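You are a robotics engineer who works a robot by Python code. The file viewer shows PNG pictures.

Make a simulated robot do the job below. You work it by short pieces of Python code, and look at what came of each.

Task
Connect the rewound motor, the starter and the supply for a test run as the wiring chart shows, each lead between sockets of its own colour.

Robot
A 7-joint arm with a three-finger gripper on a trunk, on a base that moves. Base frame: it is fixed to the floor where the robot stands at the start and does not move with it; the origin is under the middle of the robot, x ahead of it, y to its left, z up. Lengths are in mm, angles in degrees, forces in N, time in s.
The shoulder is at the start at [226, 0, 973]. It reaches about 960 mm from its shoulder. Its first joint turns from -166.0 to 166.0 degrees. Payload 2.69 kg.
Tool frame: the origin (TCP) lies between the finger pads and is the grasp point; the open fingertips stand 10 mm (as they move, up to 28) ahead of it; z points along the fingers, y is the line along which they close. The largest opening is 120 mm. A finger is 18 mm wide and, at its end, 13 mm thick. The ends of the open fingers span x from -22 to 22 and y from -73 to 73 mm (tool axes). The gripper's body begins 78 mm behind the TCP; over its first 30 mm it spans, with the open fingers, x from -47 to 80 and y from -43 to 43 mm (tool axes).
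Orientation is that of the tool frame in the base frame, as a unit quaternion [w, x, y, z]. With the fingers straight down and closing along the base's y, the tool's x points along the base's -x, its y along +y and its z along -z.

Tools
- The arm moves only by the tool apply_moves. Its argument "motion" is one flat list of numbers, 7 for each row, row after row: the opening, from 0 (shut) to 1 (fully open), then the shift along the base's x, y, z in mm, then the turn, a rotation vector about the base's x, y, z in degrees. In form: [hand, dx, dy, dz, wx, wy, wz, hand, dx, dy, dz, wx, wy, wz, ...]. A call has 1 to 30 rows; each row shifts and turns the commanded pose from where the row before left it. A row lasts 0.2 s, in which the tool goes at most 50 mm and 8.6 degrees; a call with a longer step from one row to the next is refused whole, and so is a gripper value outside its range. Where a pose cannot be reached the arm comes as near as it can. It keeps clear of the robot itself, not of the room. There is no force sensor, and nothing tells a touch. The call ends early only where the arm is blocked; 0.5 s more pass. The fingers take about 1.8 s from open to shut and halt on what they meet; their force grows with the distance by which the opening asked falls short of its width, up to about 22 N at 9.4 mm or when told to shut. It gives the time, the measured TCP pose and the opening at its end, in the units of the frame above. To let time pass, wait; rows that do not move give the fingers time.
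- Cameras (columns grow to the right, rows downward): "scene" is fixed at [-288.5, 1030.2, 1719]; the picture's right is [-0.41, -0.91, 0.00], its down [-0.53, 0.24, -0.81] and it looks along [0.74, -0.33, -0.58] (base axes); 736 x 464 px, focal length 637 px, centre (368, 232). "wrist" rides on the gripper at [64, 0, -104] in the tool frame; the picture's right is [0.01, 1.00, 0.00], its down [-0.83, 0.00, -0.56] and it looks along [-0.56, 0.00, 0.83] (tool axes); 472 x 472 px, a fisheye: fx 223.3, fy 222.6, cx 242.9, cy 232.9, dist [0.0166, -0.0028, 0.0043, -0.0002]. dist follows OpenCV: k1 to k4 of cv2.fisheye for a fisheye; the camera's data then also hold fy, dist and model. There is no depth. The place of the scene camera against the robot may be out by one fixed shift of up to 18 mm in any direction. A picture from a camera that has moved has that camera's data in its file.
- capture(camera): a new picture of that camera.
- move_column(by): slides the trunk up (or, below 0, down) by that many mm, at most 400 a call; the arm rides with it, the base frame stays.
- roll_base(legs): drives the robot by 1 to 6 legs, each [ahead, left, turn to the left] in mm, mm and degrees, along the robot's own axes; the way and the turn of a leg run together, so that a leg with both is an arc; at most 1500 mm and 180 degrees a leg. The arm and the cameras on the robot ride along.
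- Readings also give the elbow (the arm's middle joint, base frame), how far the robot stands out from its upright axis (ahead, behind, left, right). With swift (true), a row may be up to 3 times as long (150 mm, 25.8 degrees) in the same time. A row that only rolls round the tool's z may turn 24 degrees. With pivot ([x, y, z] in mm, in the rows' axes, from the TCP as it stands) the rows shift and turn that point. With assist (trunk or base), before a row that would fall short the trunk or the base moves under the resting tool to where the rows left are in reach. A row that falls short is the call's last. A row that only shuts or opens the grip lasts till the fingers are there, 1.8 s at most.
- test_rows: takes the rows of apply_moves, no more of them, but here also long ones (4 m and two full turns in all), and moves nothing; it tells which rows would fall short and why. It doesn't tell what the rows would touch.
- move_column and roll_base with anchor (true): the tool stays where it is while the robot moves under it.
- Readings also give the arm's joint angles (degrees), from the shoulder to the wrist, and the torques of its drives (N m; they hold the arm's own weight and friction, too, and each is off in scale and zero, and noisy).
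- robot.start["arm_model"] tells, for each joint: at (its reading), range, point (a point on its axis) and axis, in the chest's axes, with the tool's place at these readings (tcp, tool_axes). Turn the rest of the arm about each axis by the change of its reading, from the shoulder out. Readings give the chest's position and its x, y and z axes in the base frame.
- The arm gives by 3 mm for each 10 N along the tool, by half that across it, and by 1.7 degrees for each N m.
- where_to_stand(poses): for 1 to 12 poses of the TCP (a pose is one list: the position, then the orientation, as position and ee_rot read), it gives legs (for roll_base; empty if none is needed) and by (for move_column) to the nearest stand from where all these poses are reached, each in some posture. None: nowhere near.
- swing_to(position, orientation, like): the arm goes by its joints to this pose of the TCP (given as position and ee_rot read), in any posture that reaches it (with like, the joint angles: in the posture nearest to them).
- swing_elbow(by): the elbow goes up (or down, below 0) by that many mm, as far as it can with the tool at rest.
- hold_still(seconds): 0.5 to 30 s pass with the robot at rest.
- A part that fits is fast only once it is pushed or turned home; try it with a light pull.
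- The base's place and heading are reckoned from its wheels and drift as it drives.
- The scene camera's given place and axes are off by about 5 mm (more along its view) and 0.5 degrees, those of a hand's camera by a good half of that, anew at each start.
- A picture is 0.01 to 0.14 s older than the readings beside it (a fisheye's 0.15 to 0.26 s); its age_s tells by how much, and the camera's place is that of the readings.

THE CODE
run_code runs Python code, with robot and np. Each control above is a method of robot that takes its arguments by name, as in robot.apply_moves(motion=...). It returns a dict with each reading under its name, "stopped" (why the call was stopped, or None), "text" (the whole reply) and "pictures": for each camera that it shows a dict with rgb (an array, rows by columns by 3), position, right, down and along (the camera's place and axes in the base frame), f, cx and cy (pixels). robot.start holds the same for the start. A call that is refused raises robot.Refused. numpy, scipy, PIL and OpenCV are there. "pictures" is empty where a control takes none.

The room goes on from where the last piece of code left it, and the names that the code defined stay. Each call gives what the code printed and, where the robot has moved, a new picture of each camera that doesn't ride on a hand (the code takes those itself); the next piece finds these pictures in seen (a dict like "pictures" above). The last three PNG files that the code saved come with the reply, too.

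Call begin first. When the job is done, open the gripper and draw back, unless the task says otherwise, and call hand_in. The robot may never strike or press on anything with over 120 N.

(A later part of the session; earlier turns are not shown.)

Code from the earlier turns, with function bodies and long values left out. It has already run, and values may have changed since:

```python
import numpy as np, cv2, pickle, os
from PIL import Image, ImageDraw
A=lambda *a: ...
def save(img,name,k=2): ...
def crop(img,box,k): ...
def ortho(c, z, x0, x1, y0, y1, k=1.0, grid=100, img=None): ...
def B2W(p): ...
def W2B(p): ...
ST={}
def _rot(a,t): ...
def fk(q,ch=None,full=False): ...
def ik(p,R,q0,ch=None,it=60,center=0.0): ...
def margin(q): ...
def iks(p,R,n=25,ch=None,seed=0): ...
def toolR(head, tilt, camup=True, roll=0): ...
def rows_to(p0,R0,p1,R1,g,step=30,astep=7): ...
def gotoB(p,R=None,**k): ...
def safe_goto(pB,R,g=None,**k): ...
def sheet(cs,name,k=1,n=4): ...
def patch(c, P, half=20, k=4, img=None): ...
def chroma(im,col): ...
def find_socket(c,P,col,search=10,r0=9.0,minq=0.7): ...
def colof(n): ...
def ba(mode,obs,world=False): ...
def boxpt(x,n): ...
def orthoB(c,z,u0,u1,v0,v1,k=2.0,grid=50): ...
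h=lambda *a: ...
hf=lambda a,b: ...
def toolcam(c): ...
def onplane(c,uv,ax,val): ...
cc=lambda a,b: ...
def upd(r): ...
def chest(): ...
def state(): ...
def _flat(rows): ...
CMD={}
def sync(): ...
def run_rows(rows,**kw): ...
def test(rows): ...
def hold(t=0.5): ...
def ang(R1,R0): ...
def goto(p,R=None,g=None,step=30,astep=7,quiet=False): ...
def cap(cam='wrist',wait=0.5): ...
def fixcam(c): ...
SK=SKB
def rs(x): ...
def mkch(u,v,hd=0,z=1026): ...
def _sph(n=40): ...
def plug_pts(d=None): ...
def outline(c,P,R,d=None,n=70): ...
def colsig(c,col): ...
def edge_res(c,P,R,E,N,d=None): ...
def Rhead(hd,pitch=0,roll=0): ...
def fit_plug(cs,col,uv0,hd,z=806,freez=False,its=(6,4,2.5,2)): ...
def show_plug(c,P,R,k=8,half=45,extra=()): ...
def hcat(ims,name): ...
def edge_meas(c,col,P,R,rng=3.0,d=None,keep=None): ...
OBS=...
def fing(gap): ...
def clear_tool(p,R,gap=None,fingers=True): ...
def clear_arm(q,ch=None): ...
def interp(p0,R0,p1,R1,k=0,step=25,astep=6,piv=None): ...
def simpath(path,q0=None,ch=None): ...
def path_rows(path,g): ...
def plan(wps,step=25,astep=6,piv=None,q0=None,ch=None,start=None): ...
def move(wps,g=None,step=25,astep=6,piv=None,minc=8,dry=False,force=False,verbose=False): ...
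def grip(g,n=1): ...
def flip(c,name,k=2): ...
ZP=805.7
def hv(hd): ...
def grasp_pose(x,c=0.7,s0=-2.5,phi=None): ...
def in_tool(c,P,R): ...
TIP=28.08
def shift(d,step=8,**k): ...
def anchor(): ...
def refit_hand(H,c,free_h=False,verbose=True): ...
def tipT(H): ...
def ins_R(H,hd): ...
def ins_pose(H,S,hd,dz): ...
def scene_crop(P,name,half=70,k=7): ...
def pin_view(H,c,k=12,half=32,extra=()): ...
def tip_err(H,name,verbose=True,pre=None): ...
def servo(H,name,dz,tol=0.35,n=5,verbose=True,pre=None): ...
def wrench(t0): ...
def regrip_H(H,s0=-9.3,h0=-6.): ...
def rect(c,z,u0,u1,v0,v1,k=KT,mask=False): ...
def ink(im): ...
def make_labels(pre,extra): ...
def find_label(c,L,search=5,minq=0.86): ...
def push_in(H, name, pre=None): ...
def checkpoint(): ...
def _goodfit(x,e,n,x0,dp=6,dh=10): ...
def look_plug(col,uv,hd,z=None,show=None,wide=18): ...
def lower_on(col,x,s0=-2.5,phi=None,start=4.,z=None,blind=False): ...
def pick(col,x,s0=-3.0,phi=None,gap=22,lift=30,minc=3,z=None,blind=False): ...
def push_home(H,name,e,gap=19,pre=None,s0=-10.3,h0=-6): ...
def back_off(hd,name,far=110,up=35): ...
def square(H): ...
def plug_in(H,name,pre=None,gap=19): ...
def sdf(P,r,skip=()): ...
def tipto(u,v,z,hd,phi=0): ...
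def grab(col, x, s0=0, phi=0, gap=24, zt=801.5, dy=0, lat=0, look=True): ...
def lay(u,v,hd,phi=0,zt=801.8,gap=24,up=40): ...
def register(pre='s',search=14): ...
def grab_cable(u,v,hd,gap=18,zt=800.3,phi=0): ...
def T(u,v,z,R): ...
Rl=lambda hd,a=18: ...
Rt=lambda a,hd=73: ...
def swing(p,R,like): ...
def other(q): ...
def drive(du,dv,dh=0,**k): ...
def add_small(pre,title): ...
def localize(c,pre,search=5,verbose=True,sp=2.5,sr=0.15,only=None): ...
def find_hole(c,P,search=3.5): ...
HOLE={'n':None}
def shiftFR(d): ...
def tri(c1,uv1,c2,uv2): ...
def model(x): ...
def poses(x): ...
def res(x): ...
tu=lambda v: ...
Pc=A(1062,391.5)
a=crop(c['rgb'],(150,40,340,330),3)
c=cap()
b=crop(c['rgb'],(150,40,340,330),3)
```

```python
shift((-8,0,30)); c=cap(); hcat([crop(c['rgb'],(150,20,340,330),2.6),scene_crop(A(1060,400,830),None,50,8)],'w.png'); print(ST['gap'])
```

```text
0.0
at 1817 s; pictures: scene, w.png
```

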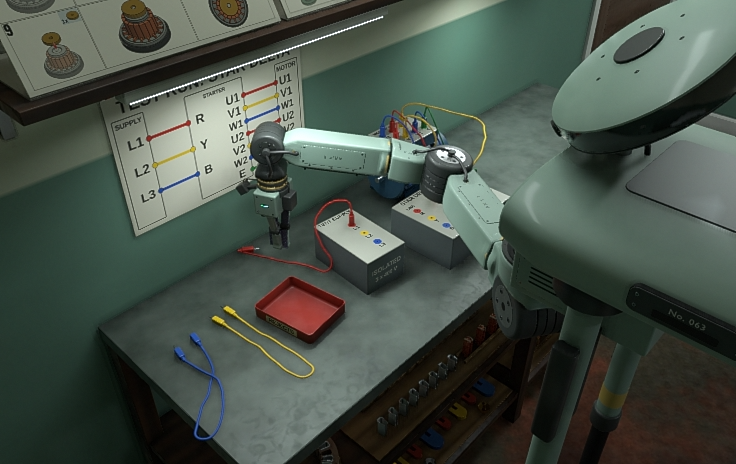

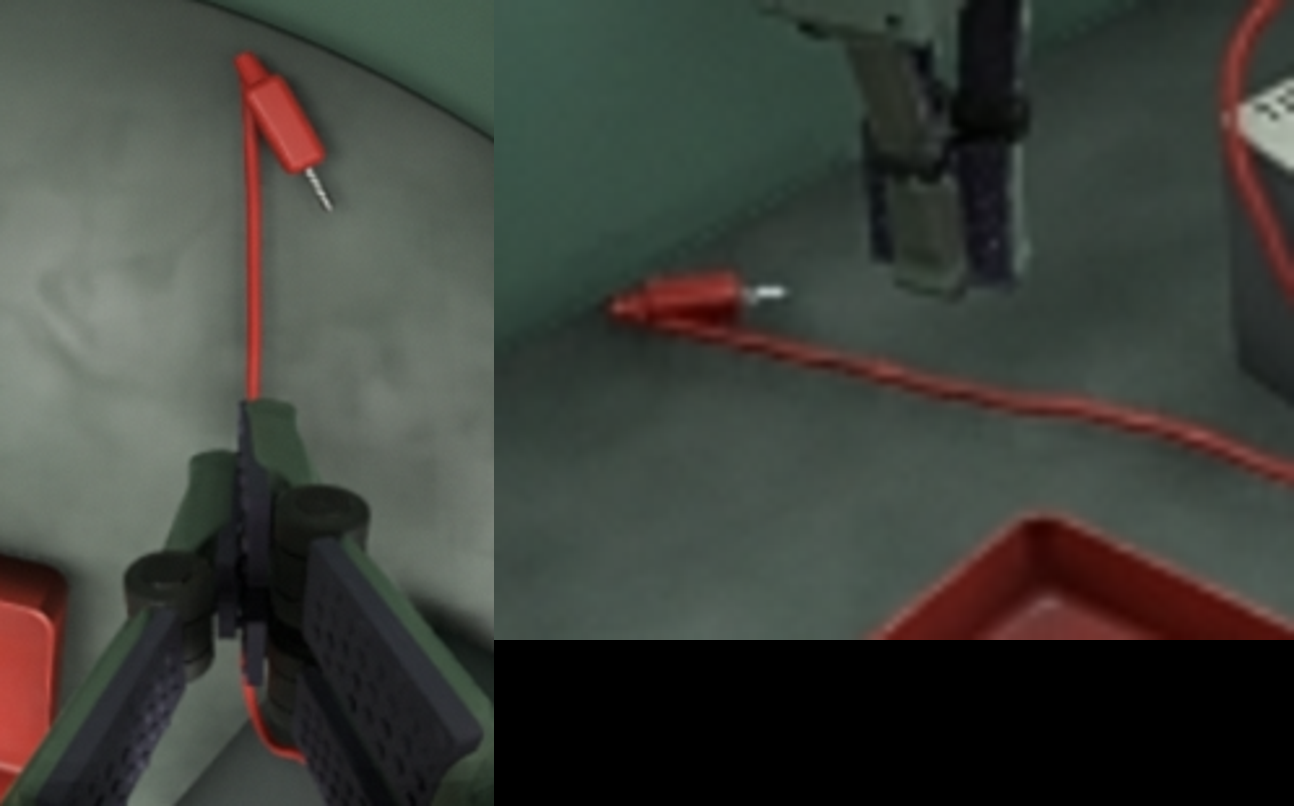

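```python
src='''
def grab_cable(u,v,hd,gap=16):
    if abs(ST['gap']-gap)>2: grip(gap/120)
    move([tipto(u,v,822,hd,0)],minc=3); hold()
    p,R=tipto(u,v,804,hd,0); goto(CMD['p']+p-ST['p'],R,step=6); hold(); t0=ST['tau'].copy(); hist=[]
    shift((0,0,tipto(0,0,801,hd,0)[0][2]-ST['p'][2]),step=3)
    for i in range(6):
        shift((0,0,-1.2),step=3); hold(); F=wrench(t0)[2]; hist.append(round(float(F),1))
        if F>2.8: break
    shift((0,0,0.3*F-0.3)); grip(0); hold(); CMD['p']=ST['p'].copy(); print('  cable grasp F',hist,'gap',ST['gap'],'tip z',ST['p'][2]-TIP)
    if not 0.5<ST['gap']<5.5: raise RuntimeError('no cable')
'''
exec(src); open('lib.py','a').write(src)
grab_cable(1062,391.5,204)
move([tipto(1050,392,860,204,0),tipto(1035,430,950,235,0),tipto(1050,470,950,268,0)],step=12,astep=5,minc=-4,verbose=True); hold(1)
c=cap(); Image.fromarray(c['rgb']).resize((944,944),Image.BICUBIC).save('w.png'); scene_crop(A(1040,480,900),'s.png',80,5); state()
```

```text
cable grasp F [-0.1, 2.1, 4.4] gap 3.6 tip z 797.2679237429584
  plan {'err': np.float64(0.0), 'margin': 21, 'arm': (33, 'arcL1'), 'tool': (9, 'bench'), 'q': array([ 34.52, 100.86, -88.25,  76.9 , -79.79,  94.11,  19.31]), 'k': 0}
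  plan {'err': np.float64(0.0), 'margin': 15, 'arm': (59, 'lamp'), 'tool': (25, 'arcL1'), 'q': array([ 30.38, 108.36, -84.34,  73.5 , -73.73, 100.32,  -9.09]), 'k': 0}
  plan {'err': np.float64(0.0), 'margin': 14, 'arm': (59, 'lamp'), 'tool': (52, 'lamp'), 'q': array([ 23.21, 108.06, -85.69,  66.73, -74.85, 100.84, -41.95]), 'k': 0}
  test: every row is in reach
t 1833.0 p [1049.21  469.89  976.65] z [-0. -0. -1.] x [ 0.03  1.   -0.  ] gap 3.0 q [ 22.8 104.1 -80.2  66.9 -80.4 104.5 -41.1] elbow [ 786.41  238.97 1117.05] base [228.4  338.79   0.4 ] chest 1027.0
at 1833 s; pictures: scene, w.png, s.png
```

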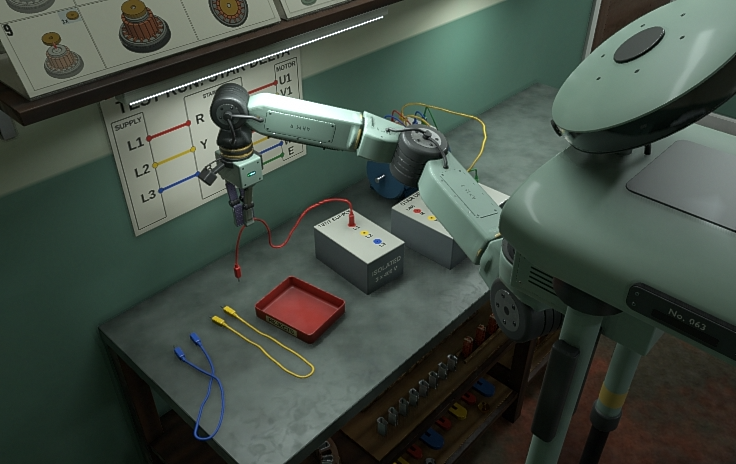

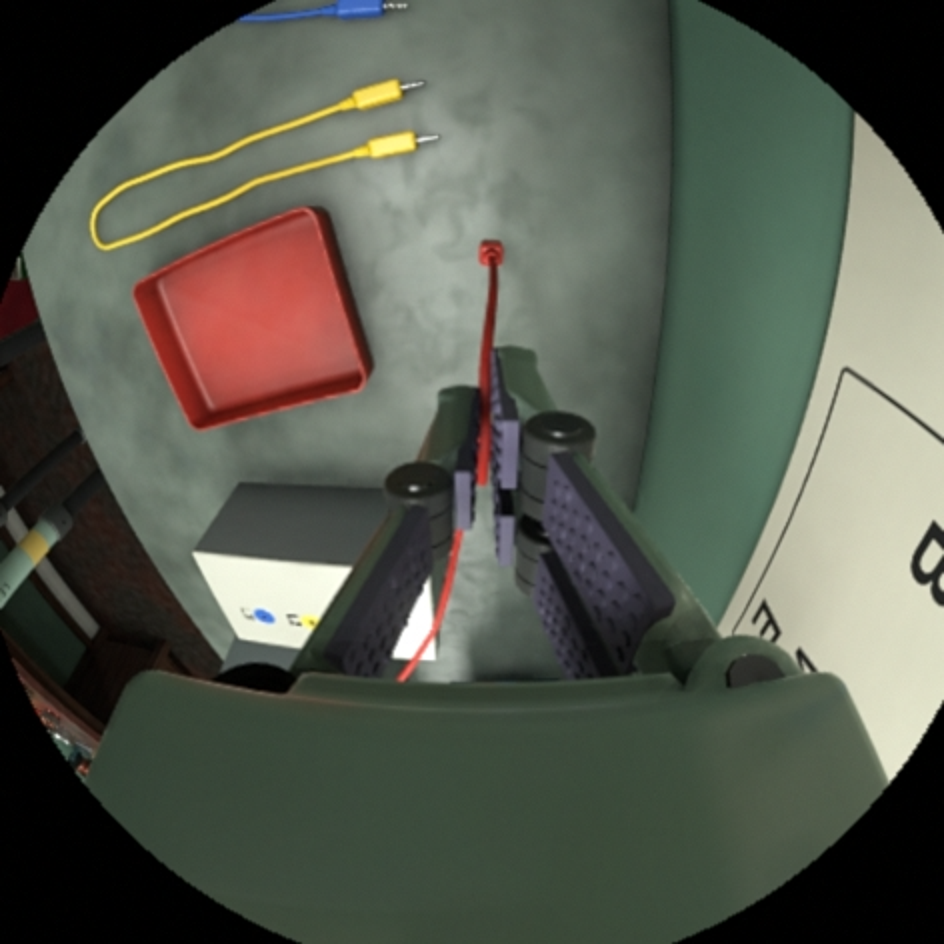

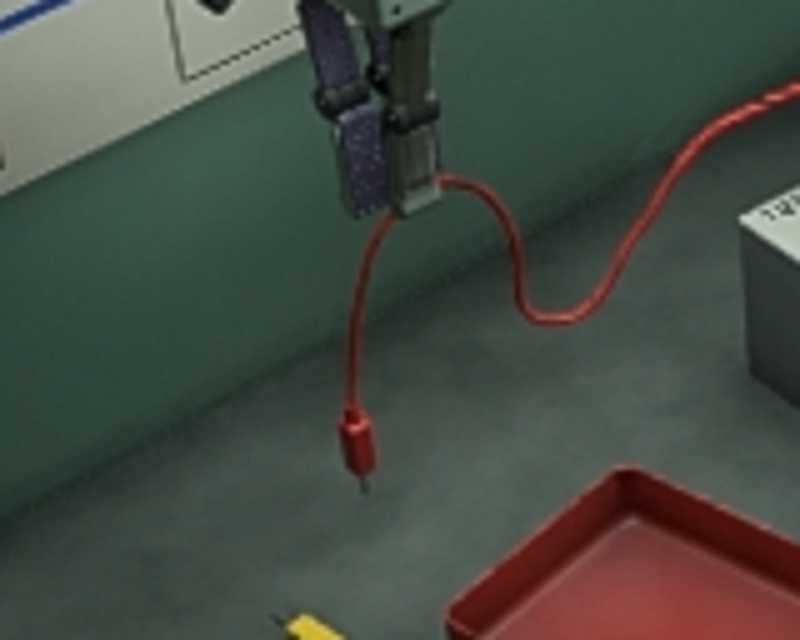

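```python
wp=[tipto(1065,530,945,270,0),tipto(1065,528,926,270,0)]
for a in (15,30,45,60,75,88):
    L=128+a*0.12; wp.append(tipto(1065,530-0-L*np.sin(np.radians(a))*0.95,801+L*np.cos(np.radians(a))-2,270,0))
move(wp,step=10,minc=1); hold(); c=cap(); a=Image.fromarray(c['rgb']); print(ST['p'][2]-TIP)
grip(22/120); shift((0,0,60),step=15); c=cap(); hcat([a,Image.fromarray(c['rgb'])],'w.png'); orthoB(c,805,980,1160,380,600,4,grid=20).save('o.png')
```

```text
804.0679237429583
at 1845 s; pictures: scene, w.png, o.png
```

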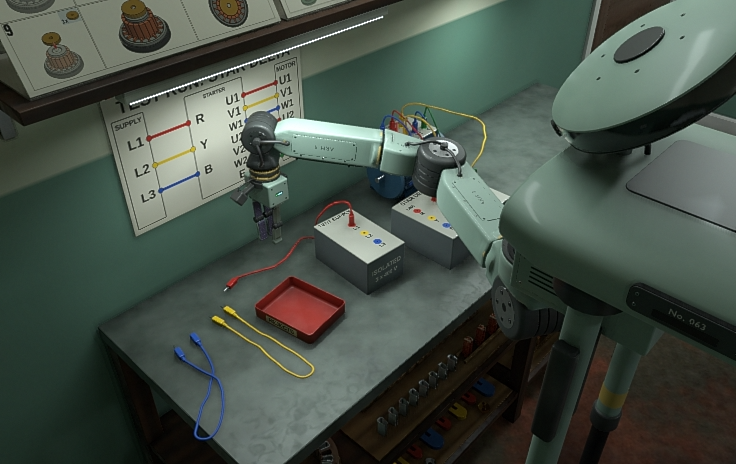

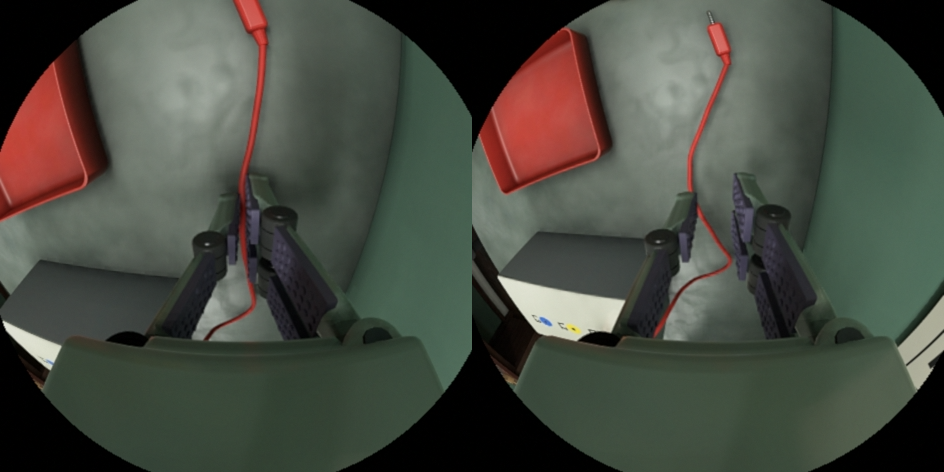

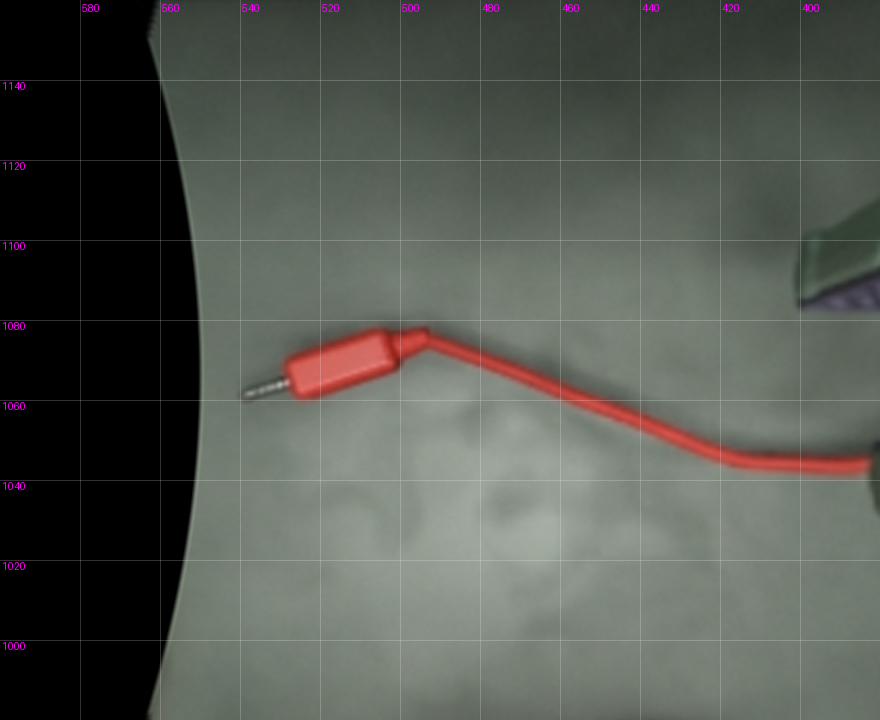

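```python
xb=A(1069,515,ZP,108)
move([T(1030,480,880,toolR(10,0)),T(1040,505,865,toolR(-65,0)),grasp_pose(xb,40)],step=15,verbose=True,minc=5)
x,e,c=look_plug('r',xb[:2],xb[3],wide=8); state(); print(plan([grasp_pose(x,0)])[1])
```

```text
plan {'err': np.float64(0.0), 'margin': 19, 'arm': (53, 'wall'), 'tool': (35, 'arcL1'), 'q': array([ 26.41, 104.  , -89.29,  77.65, -76.45,  93.63,  42.16]), 'k': 0}
  plan {'err': np.float64(0.0), 'margin': 20, 'arm': (75, 'wall'), 'tool': (37, 'wall'), 'q': array([ 22.1 , 103.03, -91.24,  73.77, -77.14,  92.44, 117.2 ]), 'k': 0}
  plan {'err': np.float64(0.0), 'margin': 23, 'arm': (20, 'wall'), 'tool': (10, 'wall'), 'q': array([ 23.21,  95.53, -86.82,  62.33, -69.89,  88.54, 112.41]), 'k': 0}
  test: every row is in reach
  plug [1068.71  513.72  805.7   107.48] 0.24 [55]
t 1852.5 p [1071.2   503.35  875.05] z [-0.09  0.29 -0.95] x [ 0.3  -0.91 -0.3 ] gap 22.3 q [ 23.3  94.9 -85.9  62.7 -71.1  89.  112.6] elbow [ 797.25  232.38 1059.95] base [228.4  338.79   0.4 ] chest 1028.4
[{'err': np.float64(0.0), 'margin': 28, 'arm': (20, 'arcL1'), 'tool': (3, 'bench'), 'q': array([ 24.05,  92.16, -88.27,  64.11, -72.23,  85.44, 112.72]), 'k': 0}]
at 1852 s; pictures: scene, pick.png
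```

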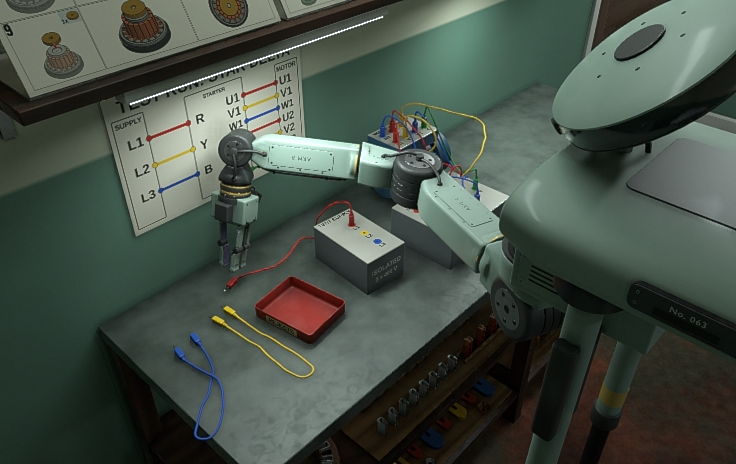

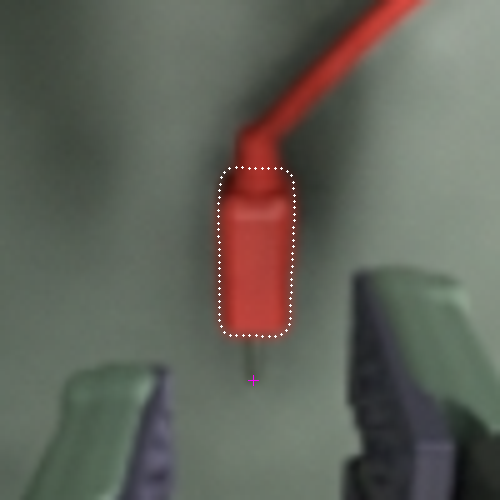

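```python
H=square(pick('r',x,gap=21)); state(); print('room',(tipT(H)-A(-22,0,TIP))@H['R'][:,0])
```

```text
plug [1069.74  512.91  805.7   107.62] 0.32 [55]
  touch [(-0.14, 5.2)] clear 0 tip z 798.1 plug in tool [-4.09 -0.58 30.39] yaw 0.3
refit ds,dy,dyaw [1.84 0.04 0.51] rms 0.5 54 P [-5.84  0.04 30.95] axis [-0.95  0.01  0.31]
t 1863.4 p [1073.77  500.99  861.05] z [-0.08  0.29 -0.95] x [ 0.28 -0.91 -0.3 ] gap 12.6 q [ 23.6  91.5 -82.7  63.2 -75.7  90.  113.8] elbow [ 799.97  228.59 1041.05] base [228.4  338.79   0.4 ] chest 1028.4
room 12.948825520233983
at 1863 s; pictures: scene, pick.png
```

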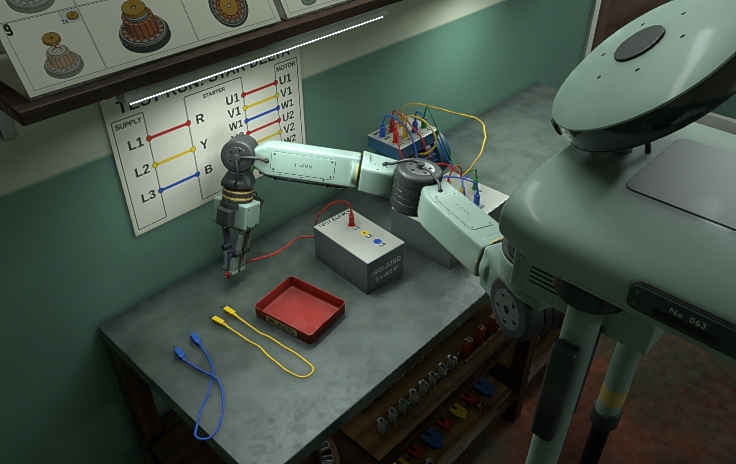

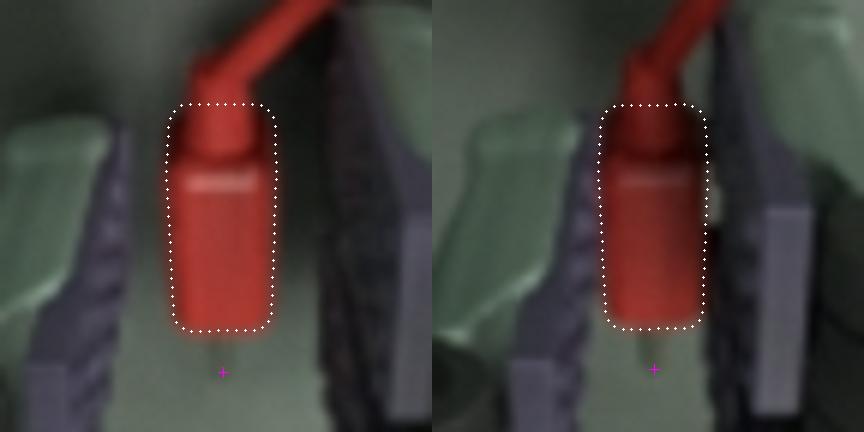

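```python
move([T(1045,490,890,toolR(-65,5)),T(1000,440,1030,toolR(-40,50)),T(940,330,1140,toolR(-25,70))],step=15,astep=5,verbose=True)
im1=scene_crop(A(980,300,1000),None,100,4)
move([T(950,210,1140,toolR(-25,70))],step=12,astep=5,verbose=True); c=cap(); im2=scene_crop(A(980,300,1000),None,100,4)
hcat([im1,im2],'s.png'); Image.fromarray(c['rgb']).resize((944,944),Image.BICUBIC).save('w.png'); state()
```

```text
plan {'err': np.float64(0.0), 'margin': 19, 'arm': (32, 'wall'), 'tool': (22, 'wall'), 'q': array([ 21.59, 105.11, -90.47,  73.62, -79.8 ,  96.1 , 117.46]), 'k': 0}
  plan {'err': np.float64(0.0), 'margin': 4, 'arm': (67, 'lamp'), 'tool': (57, 'lamp'), 'q': array([  28.64,  119.78,  -85.05,  106.8 , -105.28,  108.74,  112.58]), 'k': 0}
  plan {'err': np.float64(0.0), 'margin': 4, 'arm': (96, 'lamp'), 'tool': (72, 'lamp'), 'q': array([  61.19,  118.  ,  -59.86,  134.26, -118.91,  104.73,   96.13]), 'k': 0}
  test: every row is in reach
  plan {'err': np.float64(0.0), 'margin': 6, 'arm': (165, 'shelf'), 'tool': (73, 'lamp'), 'q': array([  80.48,  107.96,  -56.73,  135.14, -123.54,   91.34,   81.34]), 'k': 0}
  test: every row is in reach
t 1873.0 p [ 923.98  220.16 1150.15] z [ 0.85 -0.39 -0.34] x [ 0.31 -0.14  0.94] gap 11.9 q [  80.6  107.2  -56.2  135.2 -123.7   91.3   80.5] elbow [ 541.51    8.44 1148.35] base [228.4  338.79   0.4 ] chest 1028.3
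at 1873 s; pictures: scene, s.png, w.png
```

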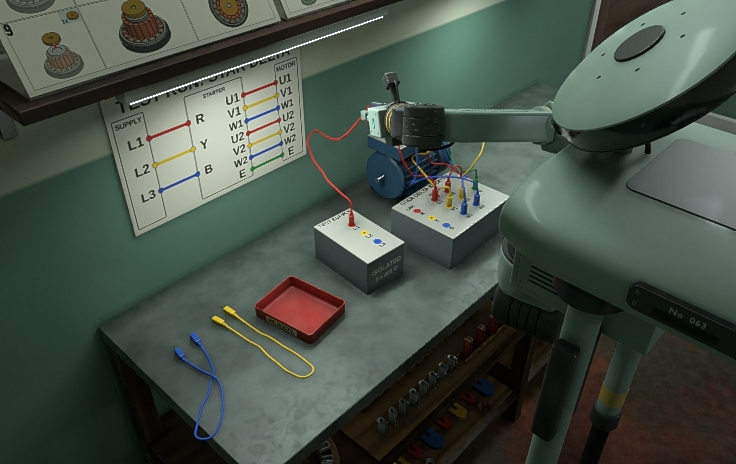

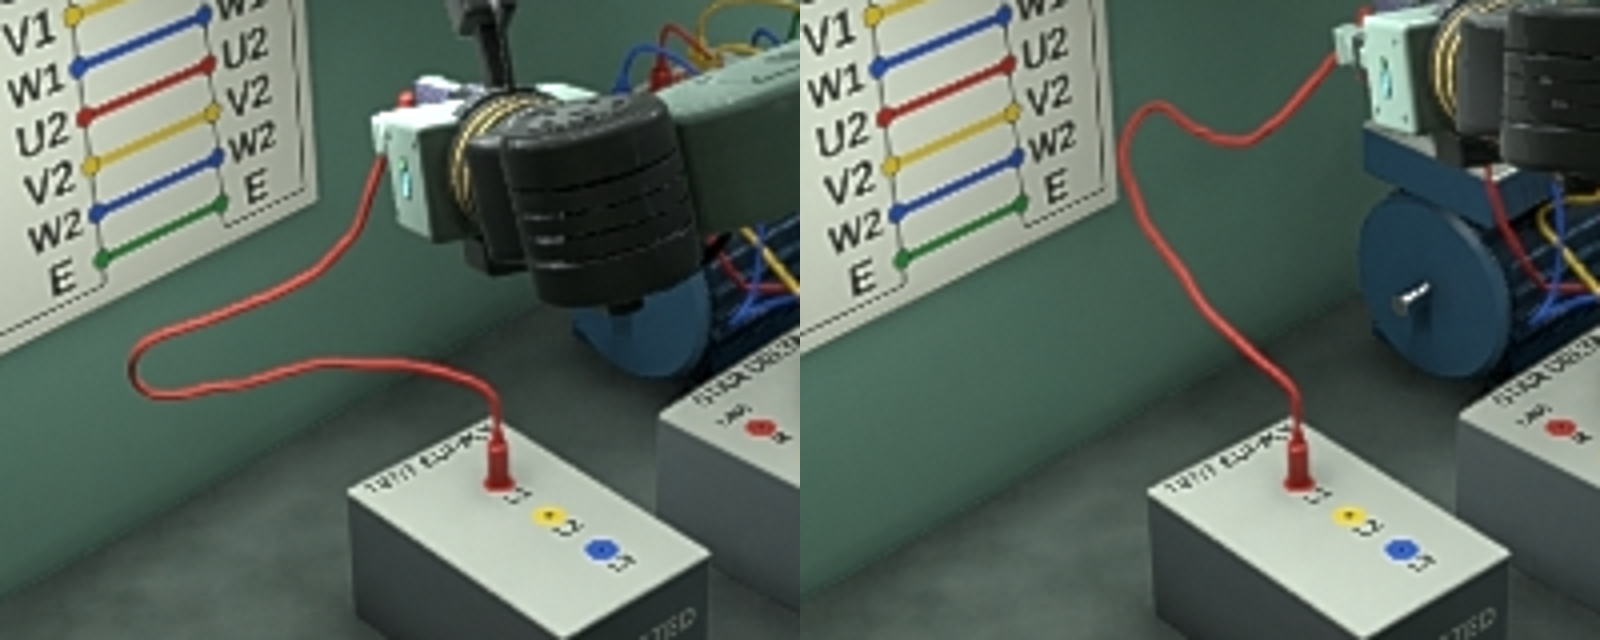

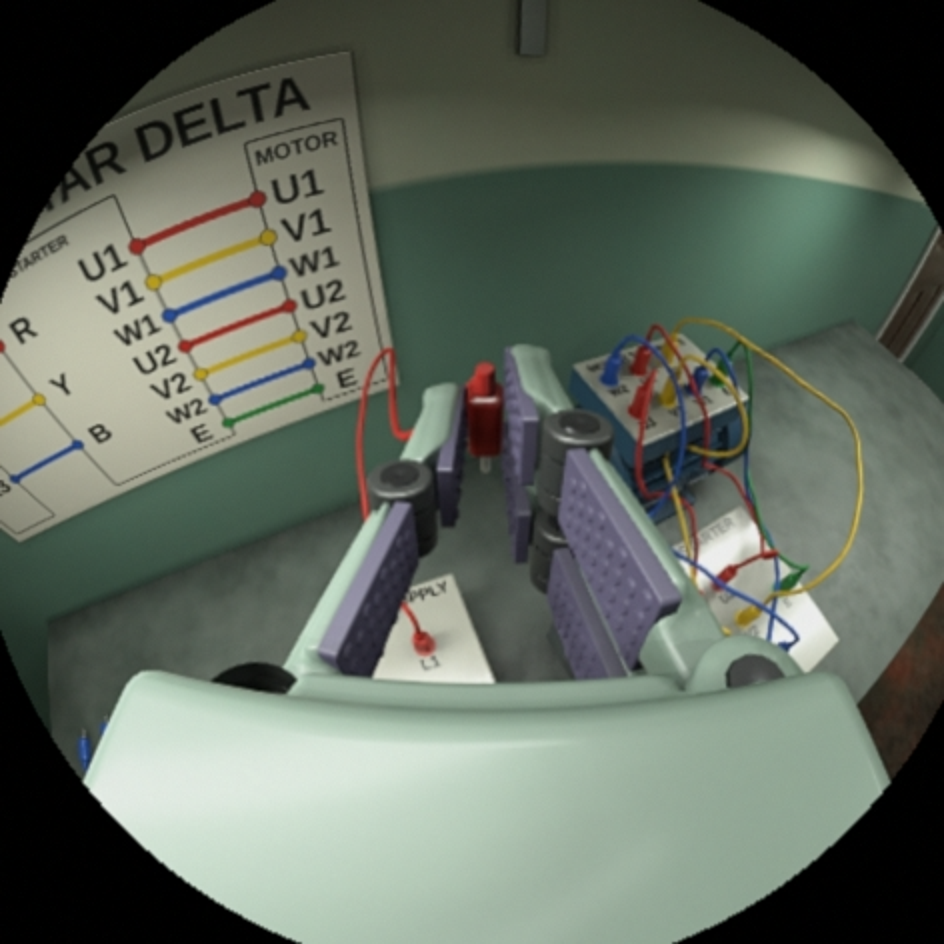

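```python
OBS.pop('arcL1')
drive(-60,-45,anchor=True); drive(-95,-25,anchor=True); state()
pi,Ri=ins_pose(H,SK['sR'],-30,22)
move([T(915,150,1040,toolR(-28,70)),(pi+A(-10,25,35),Ri)],step=12,astep=5,verbose=True)
try: cl=register('sp',search=18)
except Exception as ex: print(ex)
c=cap(); Image.fromarray(c['rgb']).resize((944,944),Image.BICUBIC).save('w.png'); state()
```

```text
t 1879.3 p [ 922.86  215.99 1151.15] z [ 0.85 -0.4  -0.34] x [ 0.31 -0.15  0.94] gap 11.9 q [  54.9  112.6  -73.8  109.4 -132.8   87.    81.9] elbow [ 513.98   19.72 1171.25] base [ 74.4  269.02   0.2 ] chest 1027.9
  plan {'err': np.float64(0.0), 'margin': 13, 'arm': (175, 'shelf'), 'tool': (77, 'wires2'), 'q': array([  63.41,  105.33,  -81.59,  121.47, -142.62,   87.03,   90.  ]), 'k': 0}
  plan {'err': np.float64(0.0), 'margin': 13, 'arm': (177, 'wires'), 'tool': (59, 'wires'), 'q': array([  66.26,  104.9 ,  -90.69,  131.47, -150.85,   90.89,  101.13]), 'k': 0}
  test: every row is in reach
  loc pL2 pL3 sw2 sw1 sv2 sv1 su1 t4 pl1 pl2 tp0 tp1 tp3 tp4 d [1.99 2.9  0.97 0.   0.02 0.14] sd [0.18 0.28 0.13] chi 0.48
t 1884.7 p [850.05 160.46 985.75] z [ 0.82 -0.47 -0.31] x [ 0.27 -0.15  0.95] gap 11.9 q [  66.1   99.9  -88.7  131.7 -153.4   93.5   96.8] elbow [ 474.92  -38.46 1087.55] base [ 76.12 270.     0.34] chest 1029.5
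at 1885 s; pictures: scene, w.png
```

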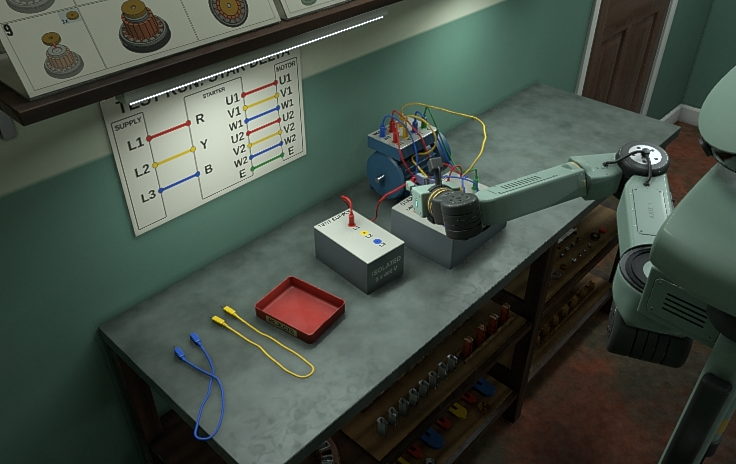

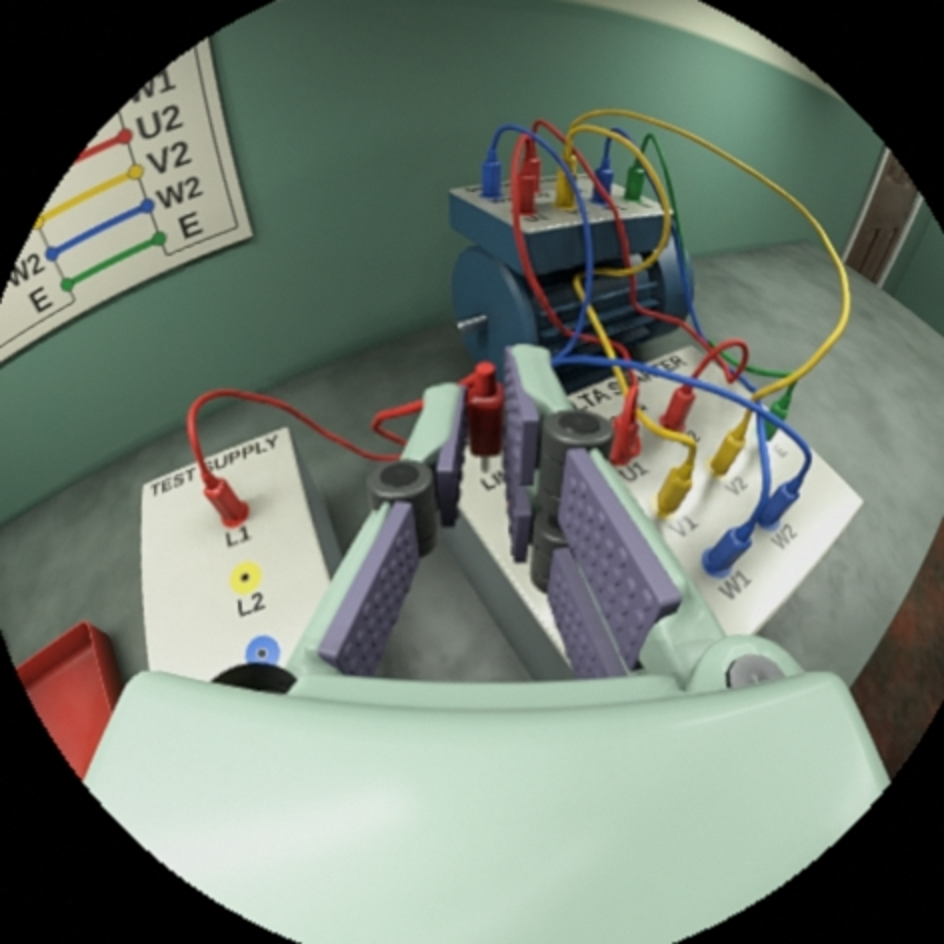

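```python
pi,Ri=ins_pose(H,SK['sR'],-35,18)
print(plan([(pi,Ri),(pi-A(0,0,33),Ri)])[1]); print(test(path_rows(plan([(pi,Ri),(pi-A(0,0,35),Ri)])[0],0)))
move([(pi+A(0,0,15),Ri),(pi,Ri)],step=10); HOLE['n']='sR'; e,cl=tip_err(H,'sR',pre='sp')
hcat([crop(cl['rgb'],(130,90,380,340),3.2),pin_view(H,cl,9,44,[SK['sR']])],'w.png'); state()
```

```text
[{'err': np.float64(0.0), 'margin': 9, 'arm': (143, 'starter'), 'tool': (34, 'starter'), 'q': array([  64.6 ,  102.34,  -97.21,  128.12, -155.48,   92.85,  104.85]), 'k': 0}, {'err': np.float64(0.0), 'margin': 6, 'arm': (122, 'starter'), 'tool': (1, 'starter'), 'q': array([  62.84,  103.09, -103.43,  127.75, -158.02,   91.86,  110.15]), 'k': 0}]
every row is in reach
  loc sR pL2 sv2 sv1 t4 t6 su1b pl1 pl2 tp0 tp2 tp3 tp4 qp0 qp1 qp4 qp5 qp6 qp7 qp8 qp9 d [1.01 0.11 0.3  0.06 0.01 0.12] sd [0.12 0.2  0.12] chi 0.39
  tip-socket [ 1.3  -1.54 18.82] tau [-0.2  18.63  8.53 -1.83 -2.11  0.32 -0.06]
t 1886.8 p [860.31 131.7  949.35] z [ 0.78 -0.54 -0.31] x [ 0.25 -0.18  0.95] gap 11.9 q [  65.   100.6  -96.3  128.  -156.6   93.1  103.2] elbow [ 480.05  -37.04 1089.75] base [ 76.12 270.     0.34] chest 1030.1
at 1887 s; pictures: scene, w.png
```

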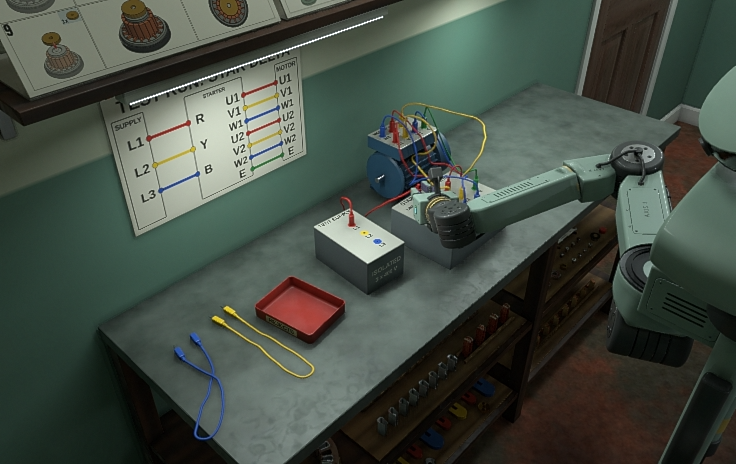

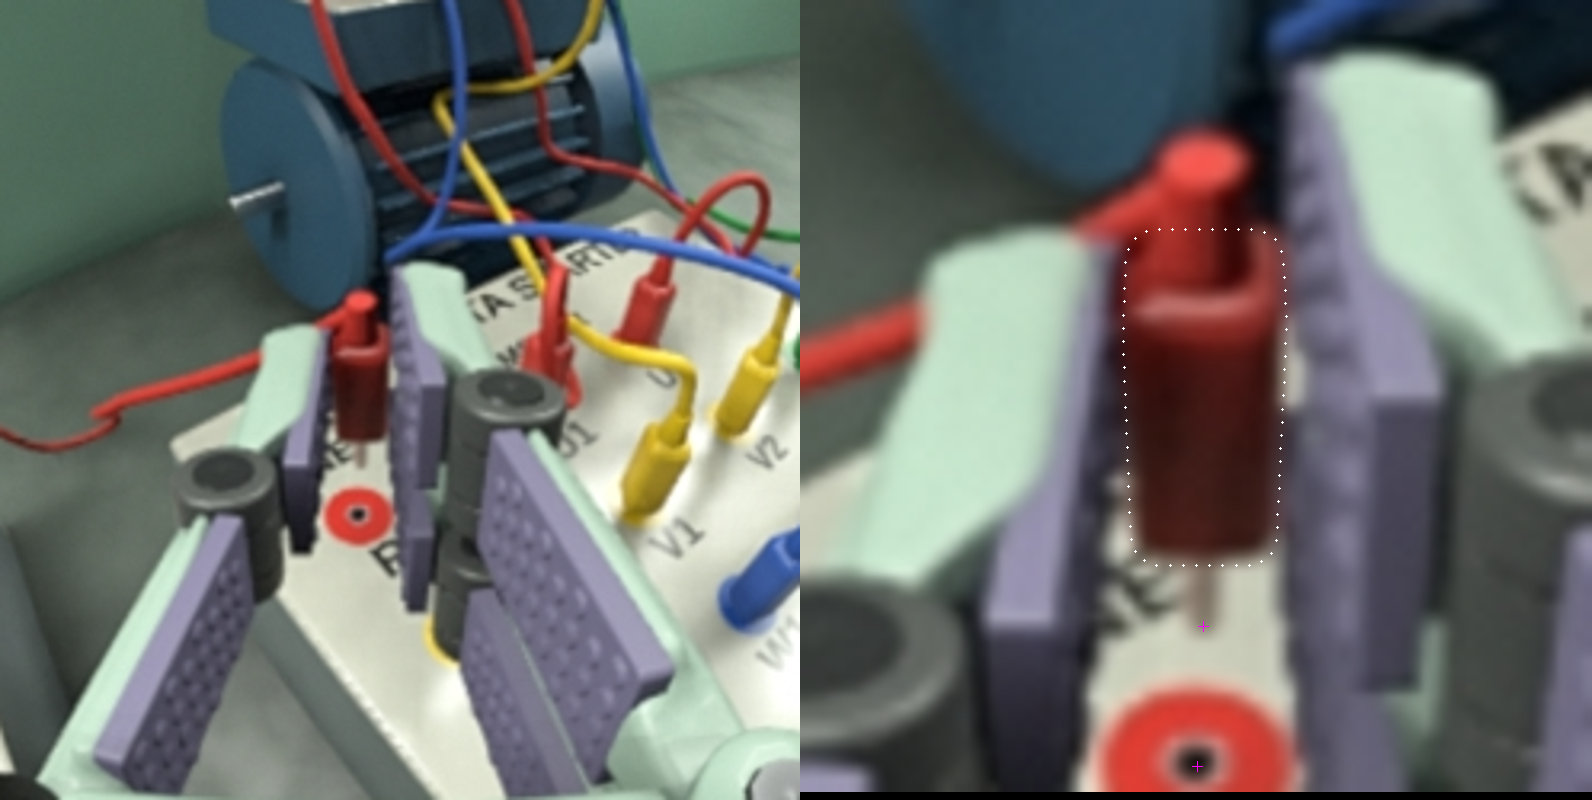

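```python
plug_in(H,'sR','sp'); HOLE['n']=None; state()
```

```text
over sR [-0.5  -0.04  3.81] marks 20 sd [0.1  0.21 0.11]
  in: room 12.9 last [-17.39   0.23  -0.01 -12.92   9.53  21.  ] entry [-3.39  0.28  0.   -2.72  1.82 20.  ]
  home: gap 11.8 from -12.9 travel,F [[-0.0, 4.5], [-0.1, 8.5], [-0.6, 11.0], [-0.6, 16.1], [-0.6, 20.4]] => depth 13.6 finger over panel 3.3 pull -0.3 moved 0.01
t 1923.0 p [865.83 129.92 920.25] z [ 0.78 -0.55 -0.3 ] x [ 0.25 -0.17  0.95] gap 19.3 q [  63.1  101.9 -102.4  126.7 -158.8   91.5  108.3] elbow [ 489.7   -28.61 1091.85] base [ 76.12 270.     0.34] chest 1029.8
at 1923 s; pictures: scene, home.png
```

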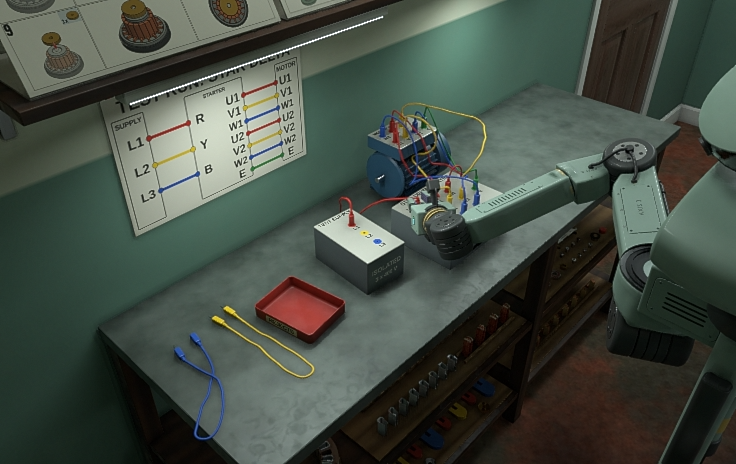

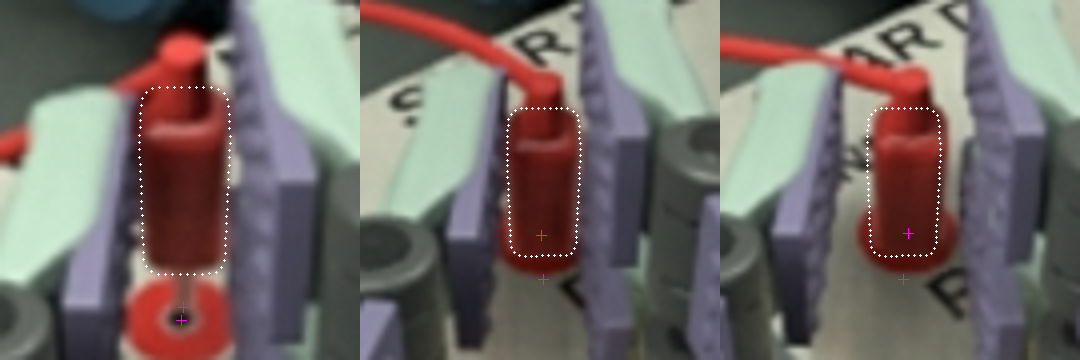

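```python
back_off(-35,'sR',70,45)
OBS['arcL1']=((935,130,888),(1060,285,975))
move([T(800,260,1010,toolR(-10,45)),T(850,480,960,toolR(20,15))],step=20,verbose=True)
drive(90,25,anchor=True)
xy=A(997,607,ZP,8)
move([T(900,560,920,toolR(110,0)),grasp_pose(xy,55)],g=19/120,step=20,verbose=True)
x,e,c=look_plug('y',xy[:2],xy[3],wide=12); Image.fromarray(c['rgb']).resize((944,944),Image.BICUBIC).save('w.png'); state()
```

```text
plan {'err': np.float64(0.0), 'margin': 9, 'arm': (210, 'wires'), 'tool': (58, 'starter'), 'q': array([  66.08,  105.32,  -65.25,  130.77, -106.3 ,   88.62,   77.74]), 'k': 0}
  plan {'err': np.float64(0.0), 'margin': 17, 'arm': (125, 'lamp'), 'tool': (92, 'supply'), 'q': array([ 26.57, 105.07, -76.4 ,  90.41, -85.48,  92.74,  46.23]), 'k': 0}
  test: every row is in reach
  plan {'err': np.float64(0.0), 'margin': 17, 'arm': (82, 'lamp'), 'tool': (72, 'lamp'), 'q': array([ 13.71, 105.13, -84.43,  79.62, -75.98,  97.99, -42.36]), 'k': 0}
  plan {'err': np.float64(0.0), 'margin': 18, 'arm': (86, 'lamp'), 'tool': (51, 'tray'), 'q': array([   8.21,   99.66,  -89.48,   75.45,  -96.31,   83.77, -120.03]), 'k': 0}
  test: every row is in reach
  plug [991.03 605.72 805.7    9.64] 0.49 [55]
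t 1940.4 p [986.82 608.51 887.25] z [ 0.31  0.04 -0.95] x [-0.94 -0.13 -0.31] gap 19.3 q [   7.7   98.9  -88.7   74.7  -97.3   84.6 -120.2] elbow [ 744.64  278.15 1083.05] base [162.05 297.29   0.14] chest 1028.3
at 1940 s; pictures: scene, pick.png, w.png
```

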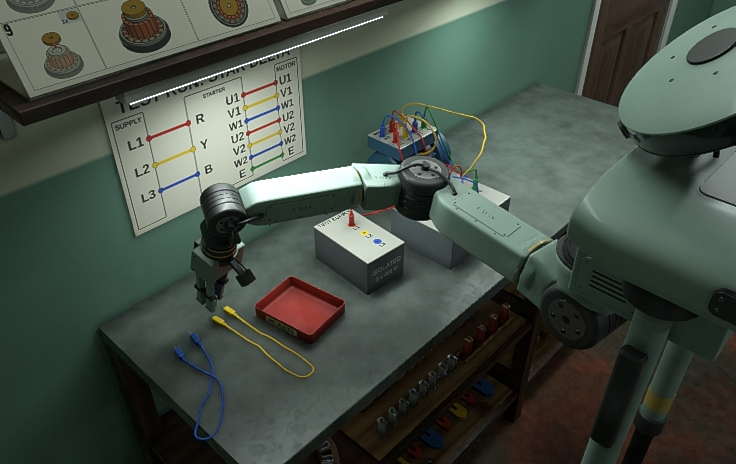

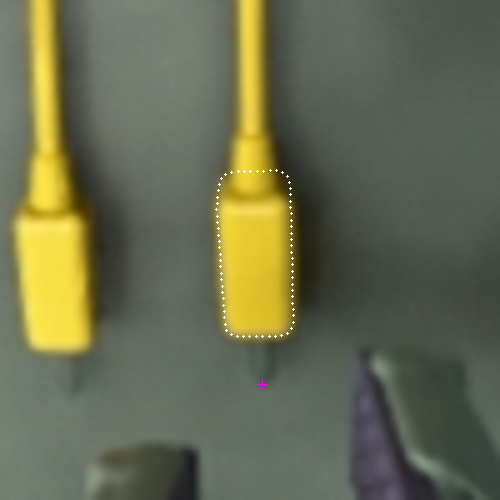

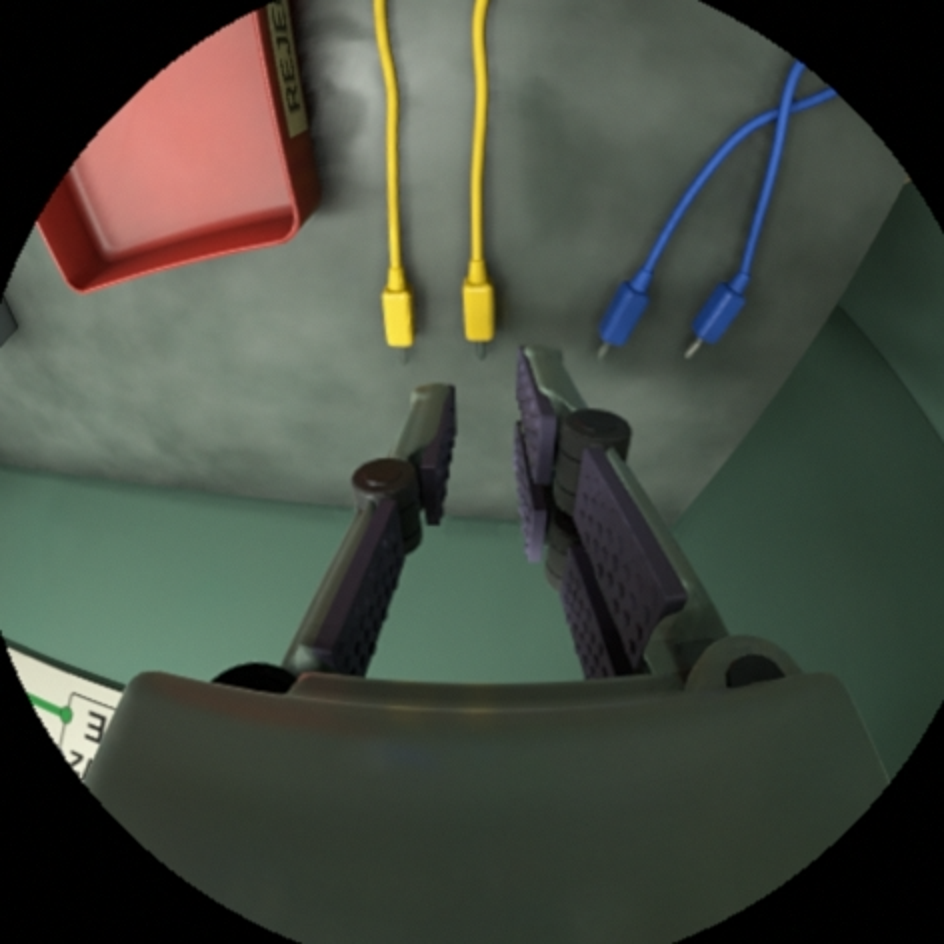

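```python
H=square(pick('y',x,gap=19)); print('room',(tipT(H)-A(-22,0,TIP))@H['R'][:,0])
move([T(940,610,930,toolR(10,25,False)),T(850,615,1060,toolR(15,50,False)),T(810,610,1160,toolR(20,70,False))],step=15,astep=5,verbose=True); state()
```

```text
plug [991.07 604.47 805.7    8.68] 0.44 [55]
  touch [(0.78, 1.8), (0.37, 7.4)] clear 0 tip z 796.9 plug in tool [-4.97  0.28 30.69] yaw -0.0
refit ds,dy,dyaw [ 1.8  -0.33 -0.76] rms 0.38 54 P [-6.68 -0.33 31.25] axis [-0.95 -0.01  0.31]
room 13.846155002812957
  plan {'err': np.float64(0.0), 'margin': 20, 'arm': (125, 'lamp'), 'tool': (40, 'tray'), 'q': array([  13.68,  104.14,  -83.18,   92.2 ,  -98.98,   87.3 , -110.55]), 'k': 0}
  plan {'err': np.float64(0.0), 'margin': 13, 'arm': (130, 'lamp'), 'tool': (120, 'tray'), 'q': array([  20.09,  111.12,  -69.44,  118.63, -111.67,   93.54,  -95.64]), 'k': 0}
  plan {'err': np.float64(0.0), 'margin': 10, 'arm': (170, 'wires2'), 'tool': (178, 'lamp'), 'q': array([  24.38,  113.99,  -59.51,  129.43, -122.69,   95.36,  -94.16]), 'k': 0}
  test: every row is in reach
t 1957.8 p [ 785.95  600.5  1168.65] z [ 0.88  0.32 -0.34] x [-0.32 -0.12 -0.94] gap 12.5 q [  24.9  114.6  -59.7  129.3 -122.3   94.6  -93.9] elbow [ 689.35  186.51 1194.05] base [162.05 297.29   0.14] chest 1030.0
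at 1958 s; pictures: scene, pick.png
```

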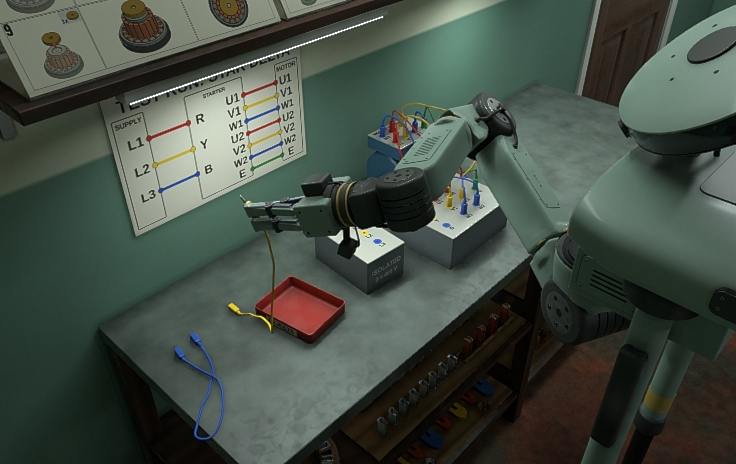

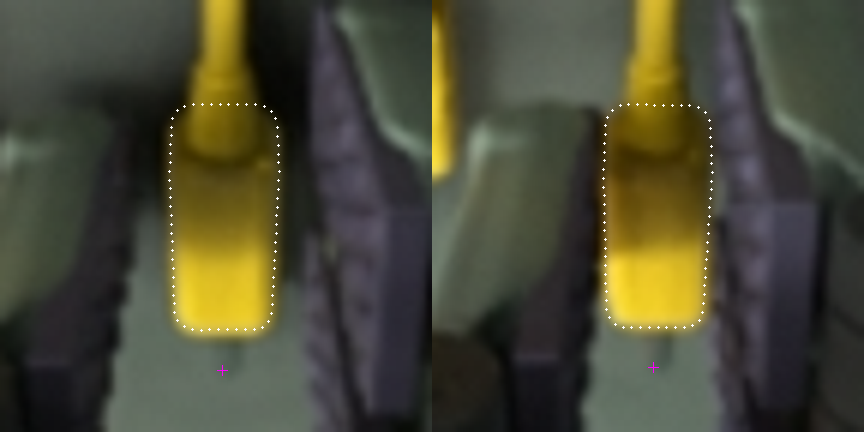

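```python
move([T(800,615,1280,toolR(22,82,False)),T(790,612,1390,toolR(22,85,False))],step=10,astep=5,verbose=True); hold(1); im1=scene_crop(A(850,560,900),None,90,4)
move([T(730,590,1410,toolR(20,85,False))],step=10,astep=5); hold(1); im2=scene_crop(A(850,560,900),None,90,4); hcat([im1,im2],'s.png'); state()
```

```text
plan {'err': np.float64(0.0), 'margin': 7, 'arm': (180, 'wires2'), 'tool': (118, 'shelf'), 'q': array([  23.58,  117.18,  -50.31,  123.5 , -127.48,   94.93, -102.26]), 'k': 0}
  plan {'err': np.float64(0.0), 'margin': 1, 'arm': (192, 'shelf'), 'tool': (106, 'shelf'), 'q': array([  19.62,  122.52,  -42.53,  109.94, -125.66,   96.08, -113.28]), 'k': 0}
  test: every row is in reach
t 1968.7 p [ 703.66  582.96 1412.45] z [ 0.94  0.34 -0.09] x [-0.08 -0.03 -1.  ] gap 12.5 q [  13.5  124.1  -36.   111.1 -126.2  109.7 -114.9] elbow [ 666.73  249.6  1250.85] base [162.05 297.29   0.14] chest 1028.6
at 1969 s; pictures: scene, s.png
```

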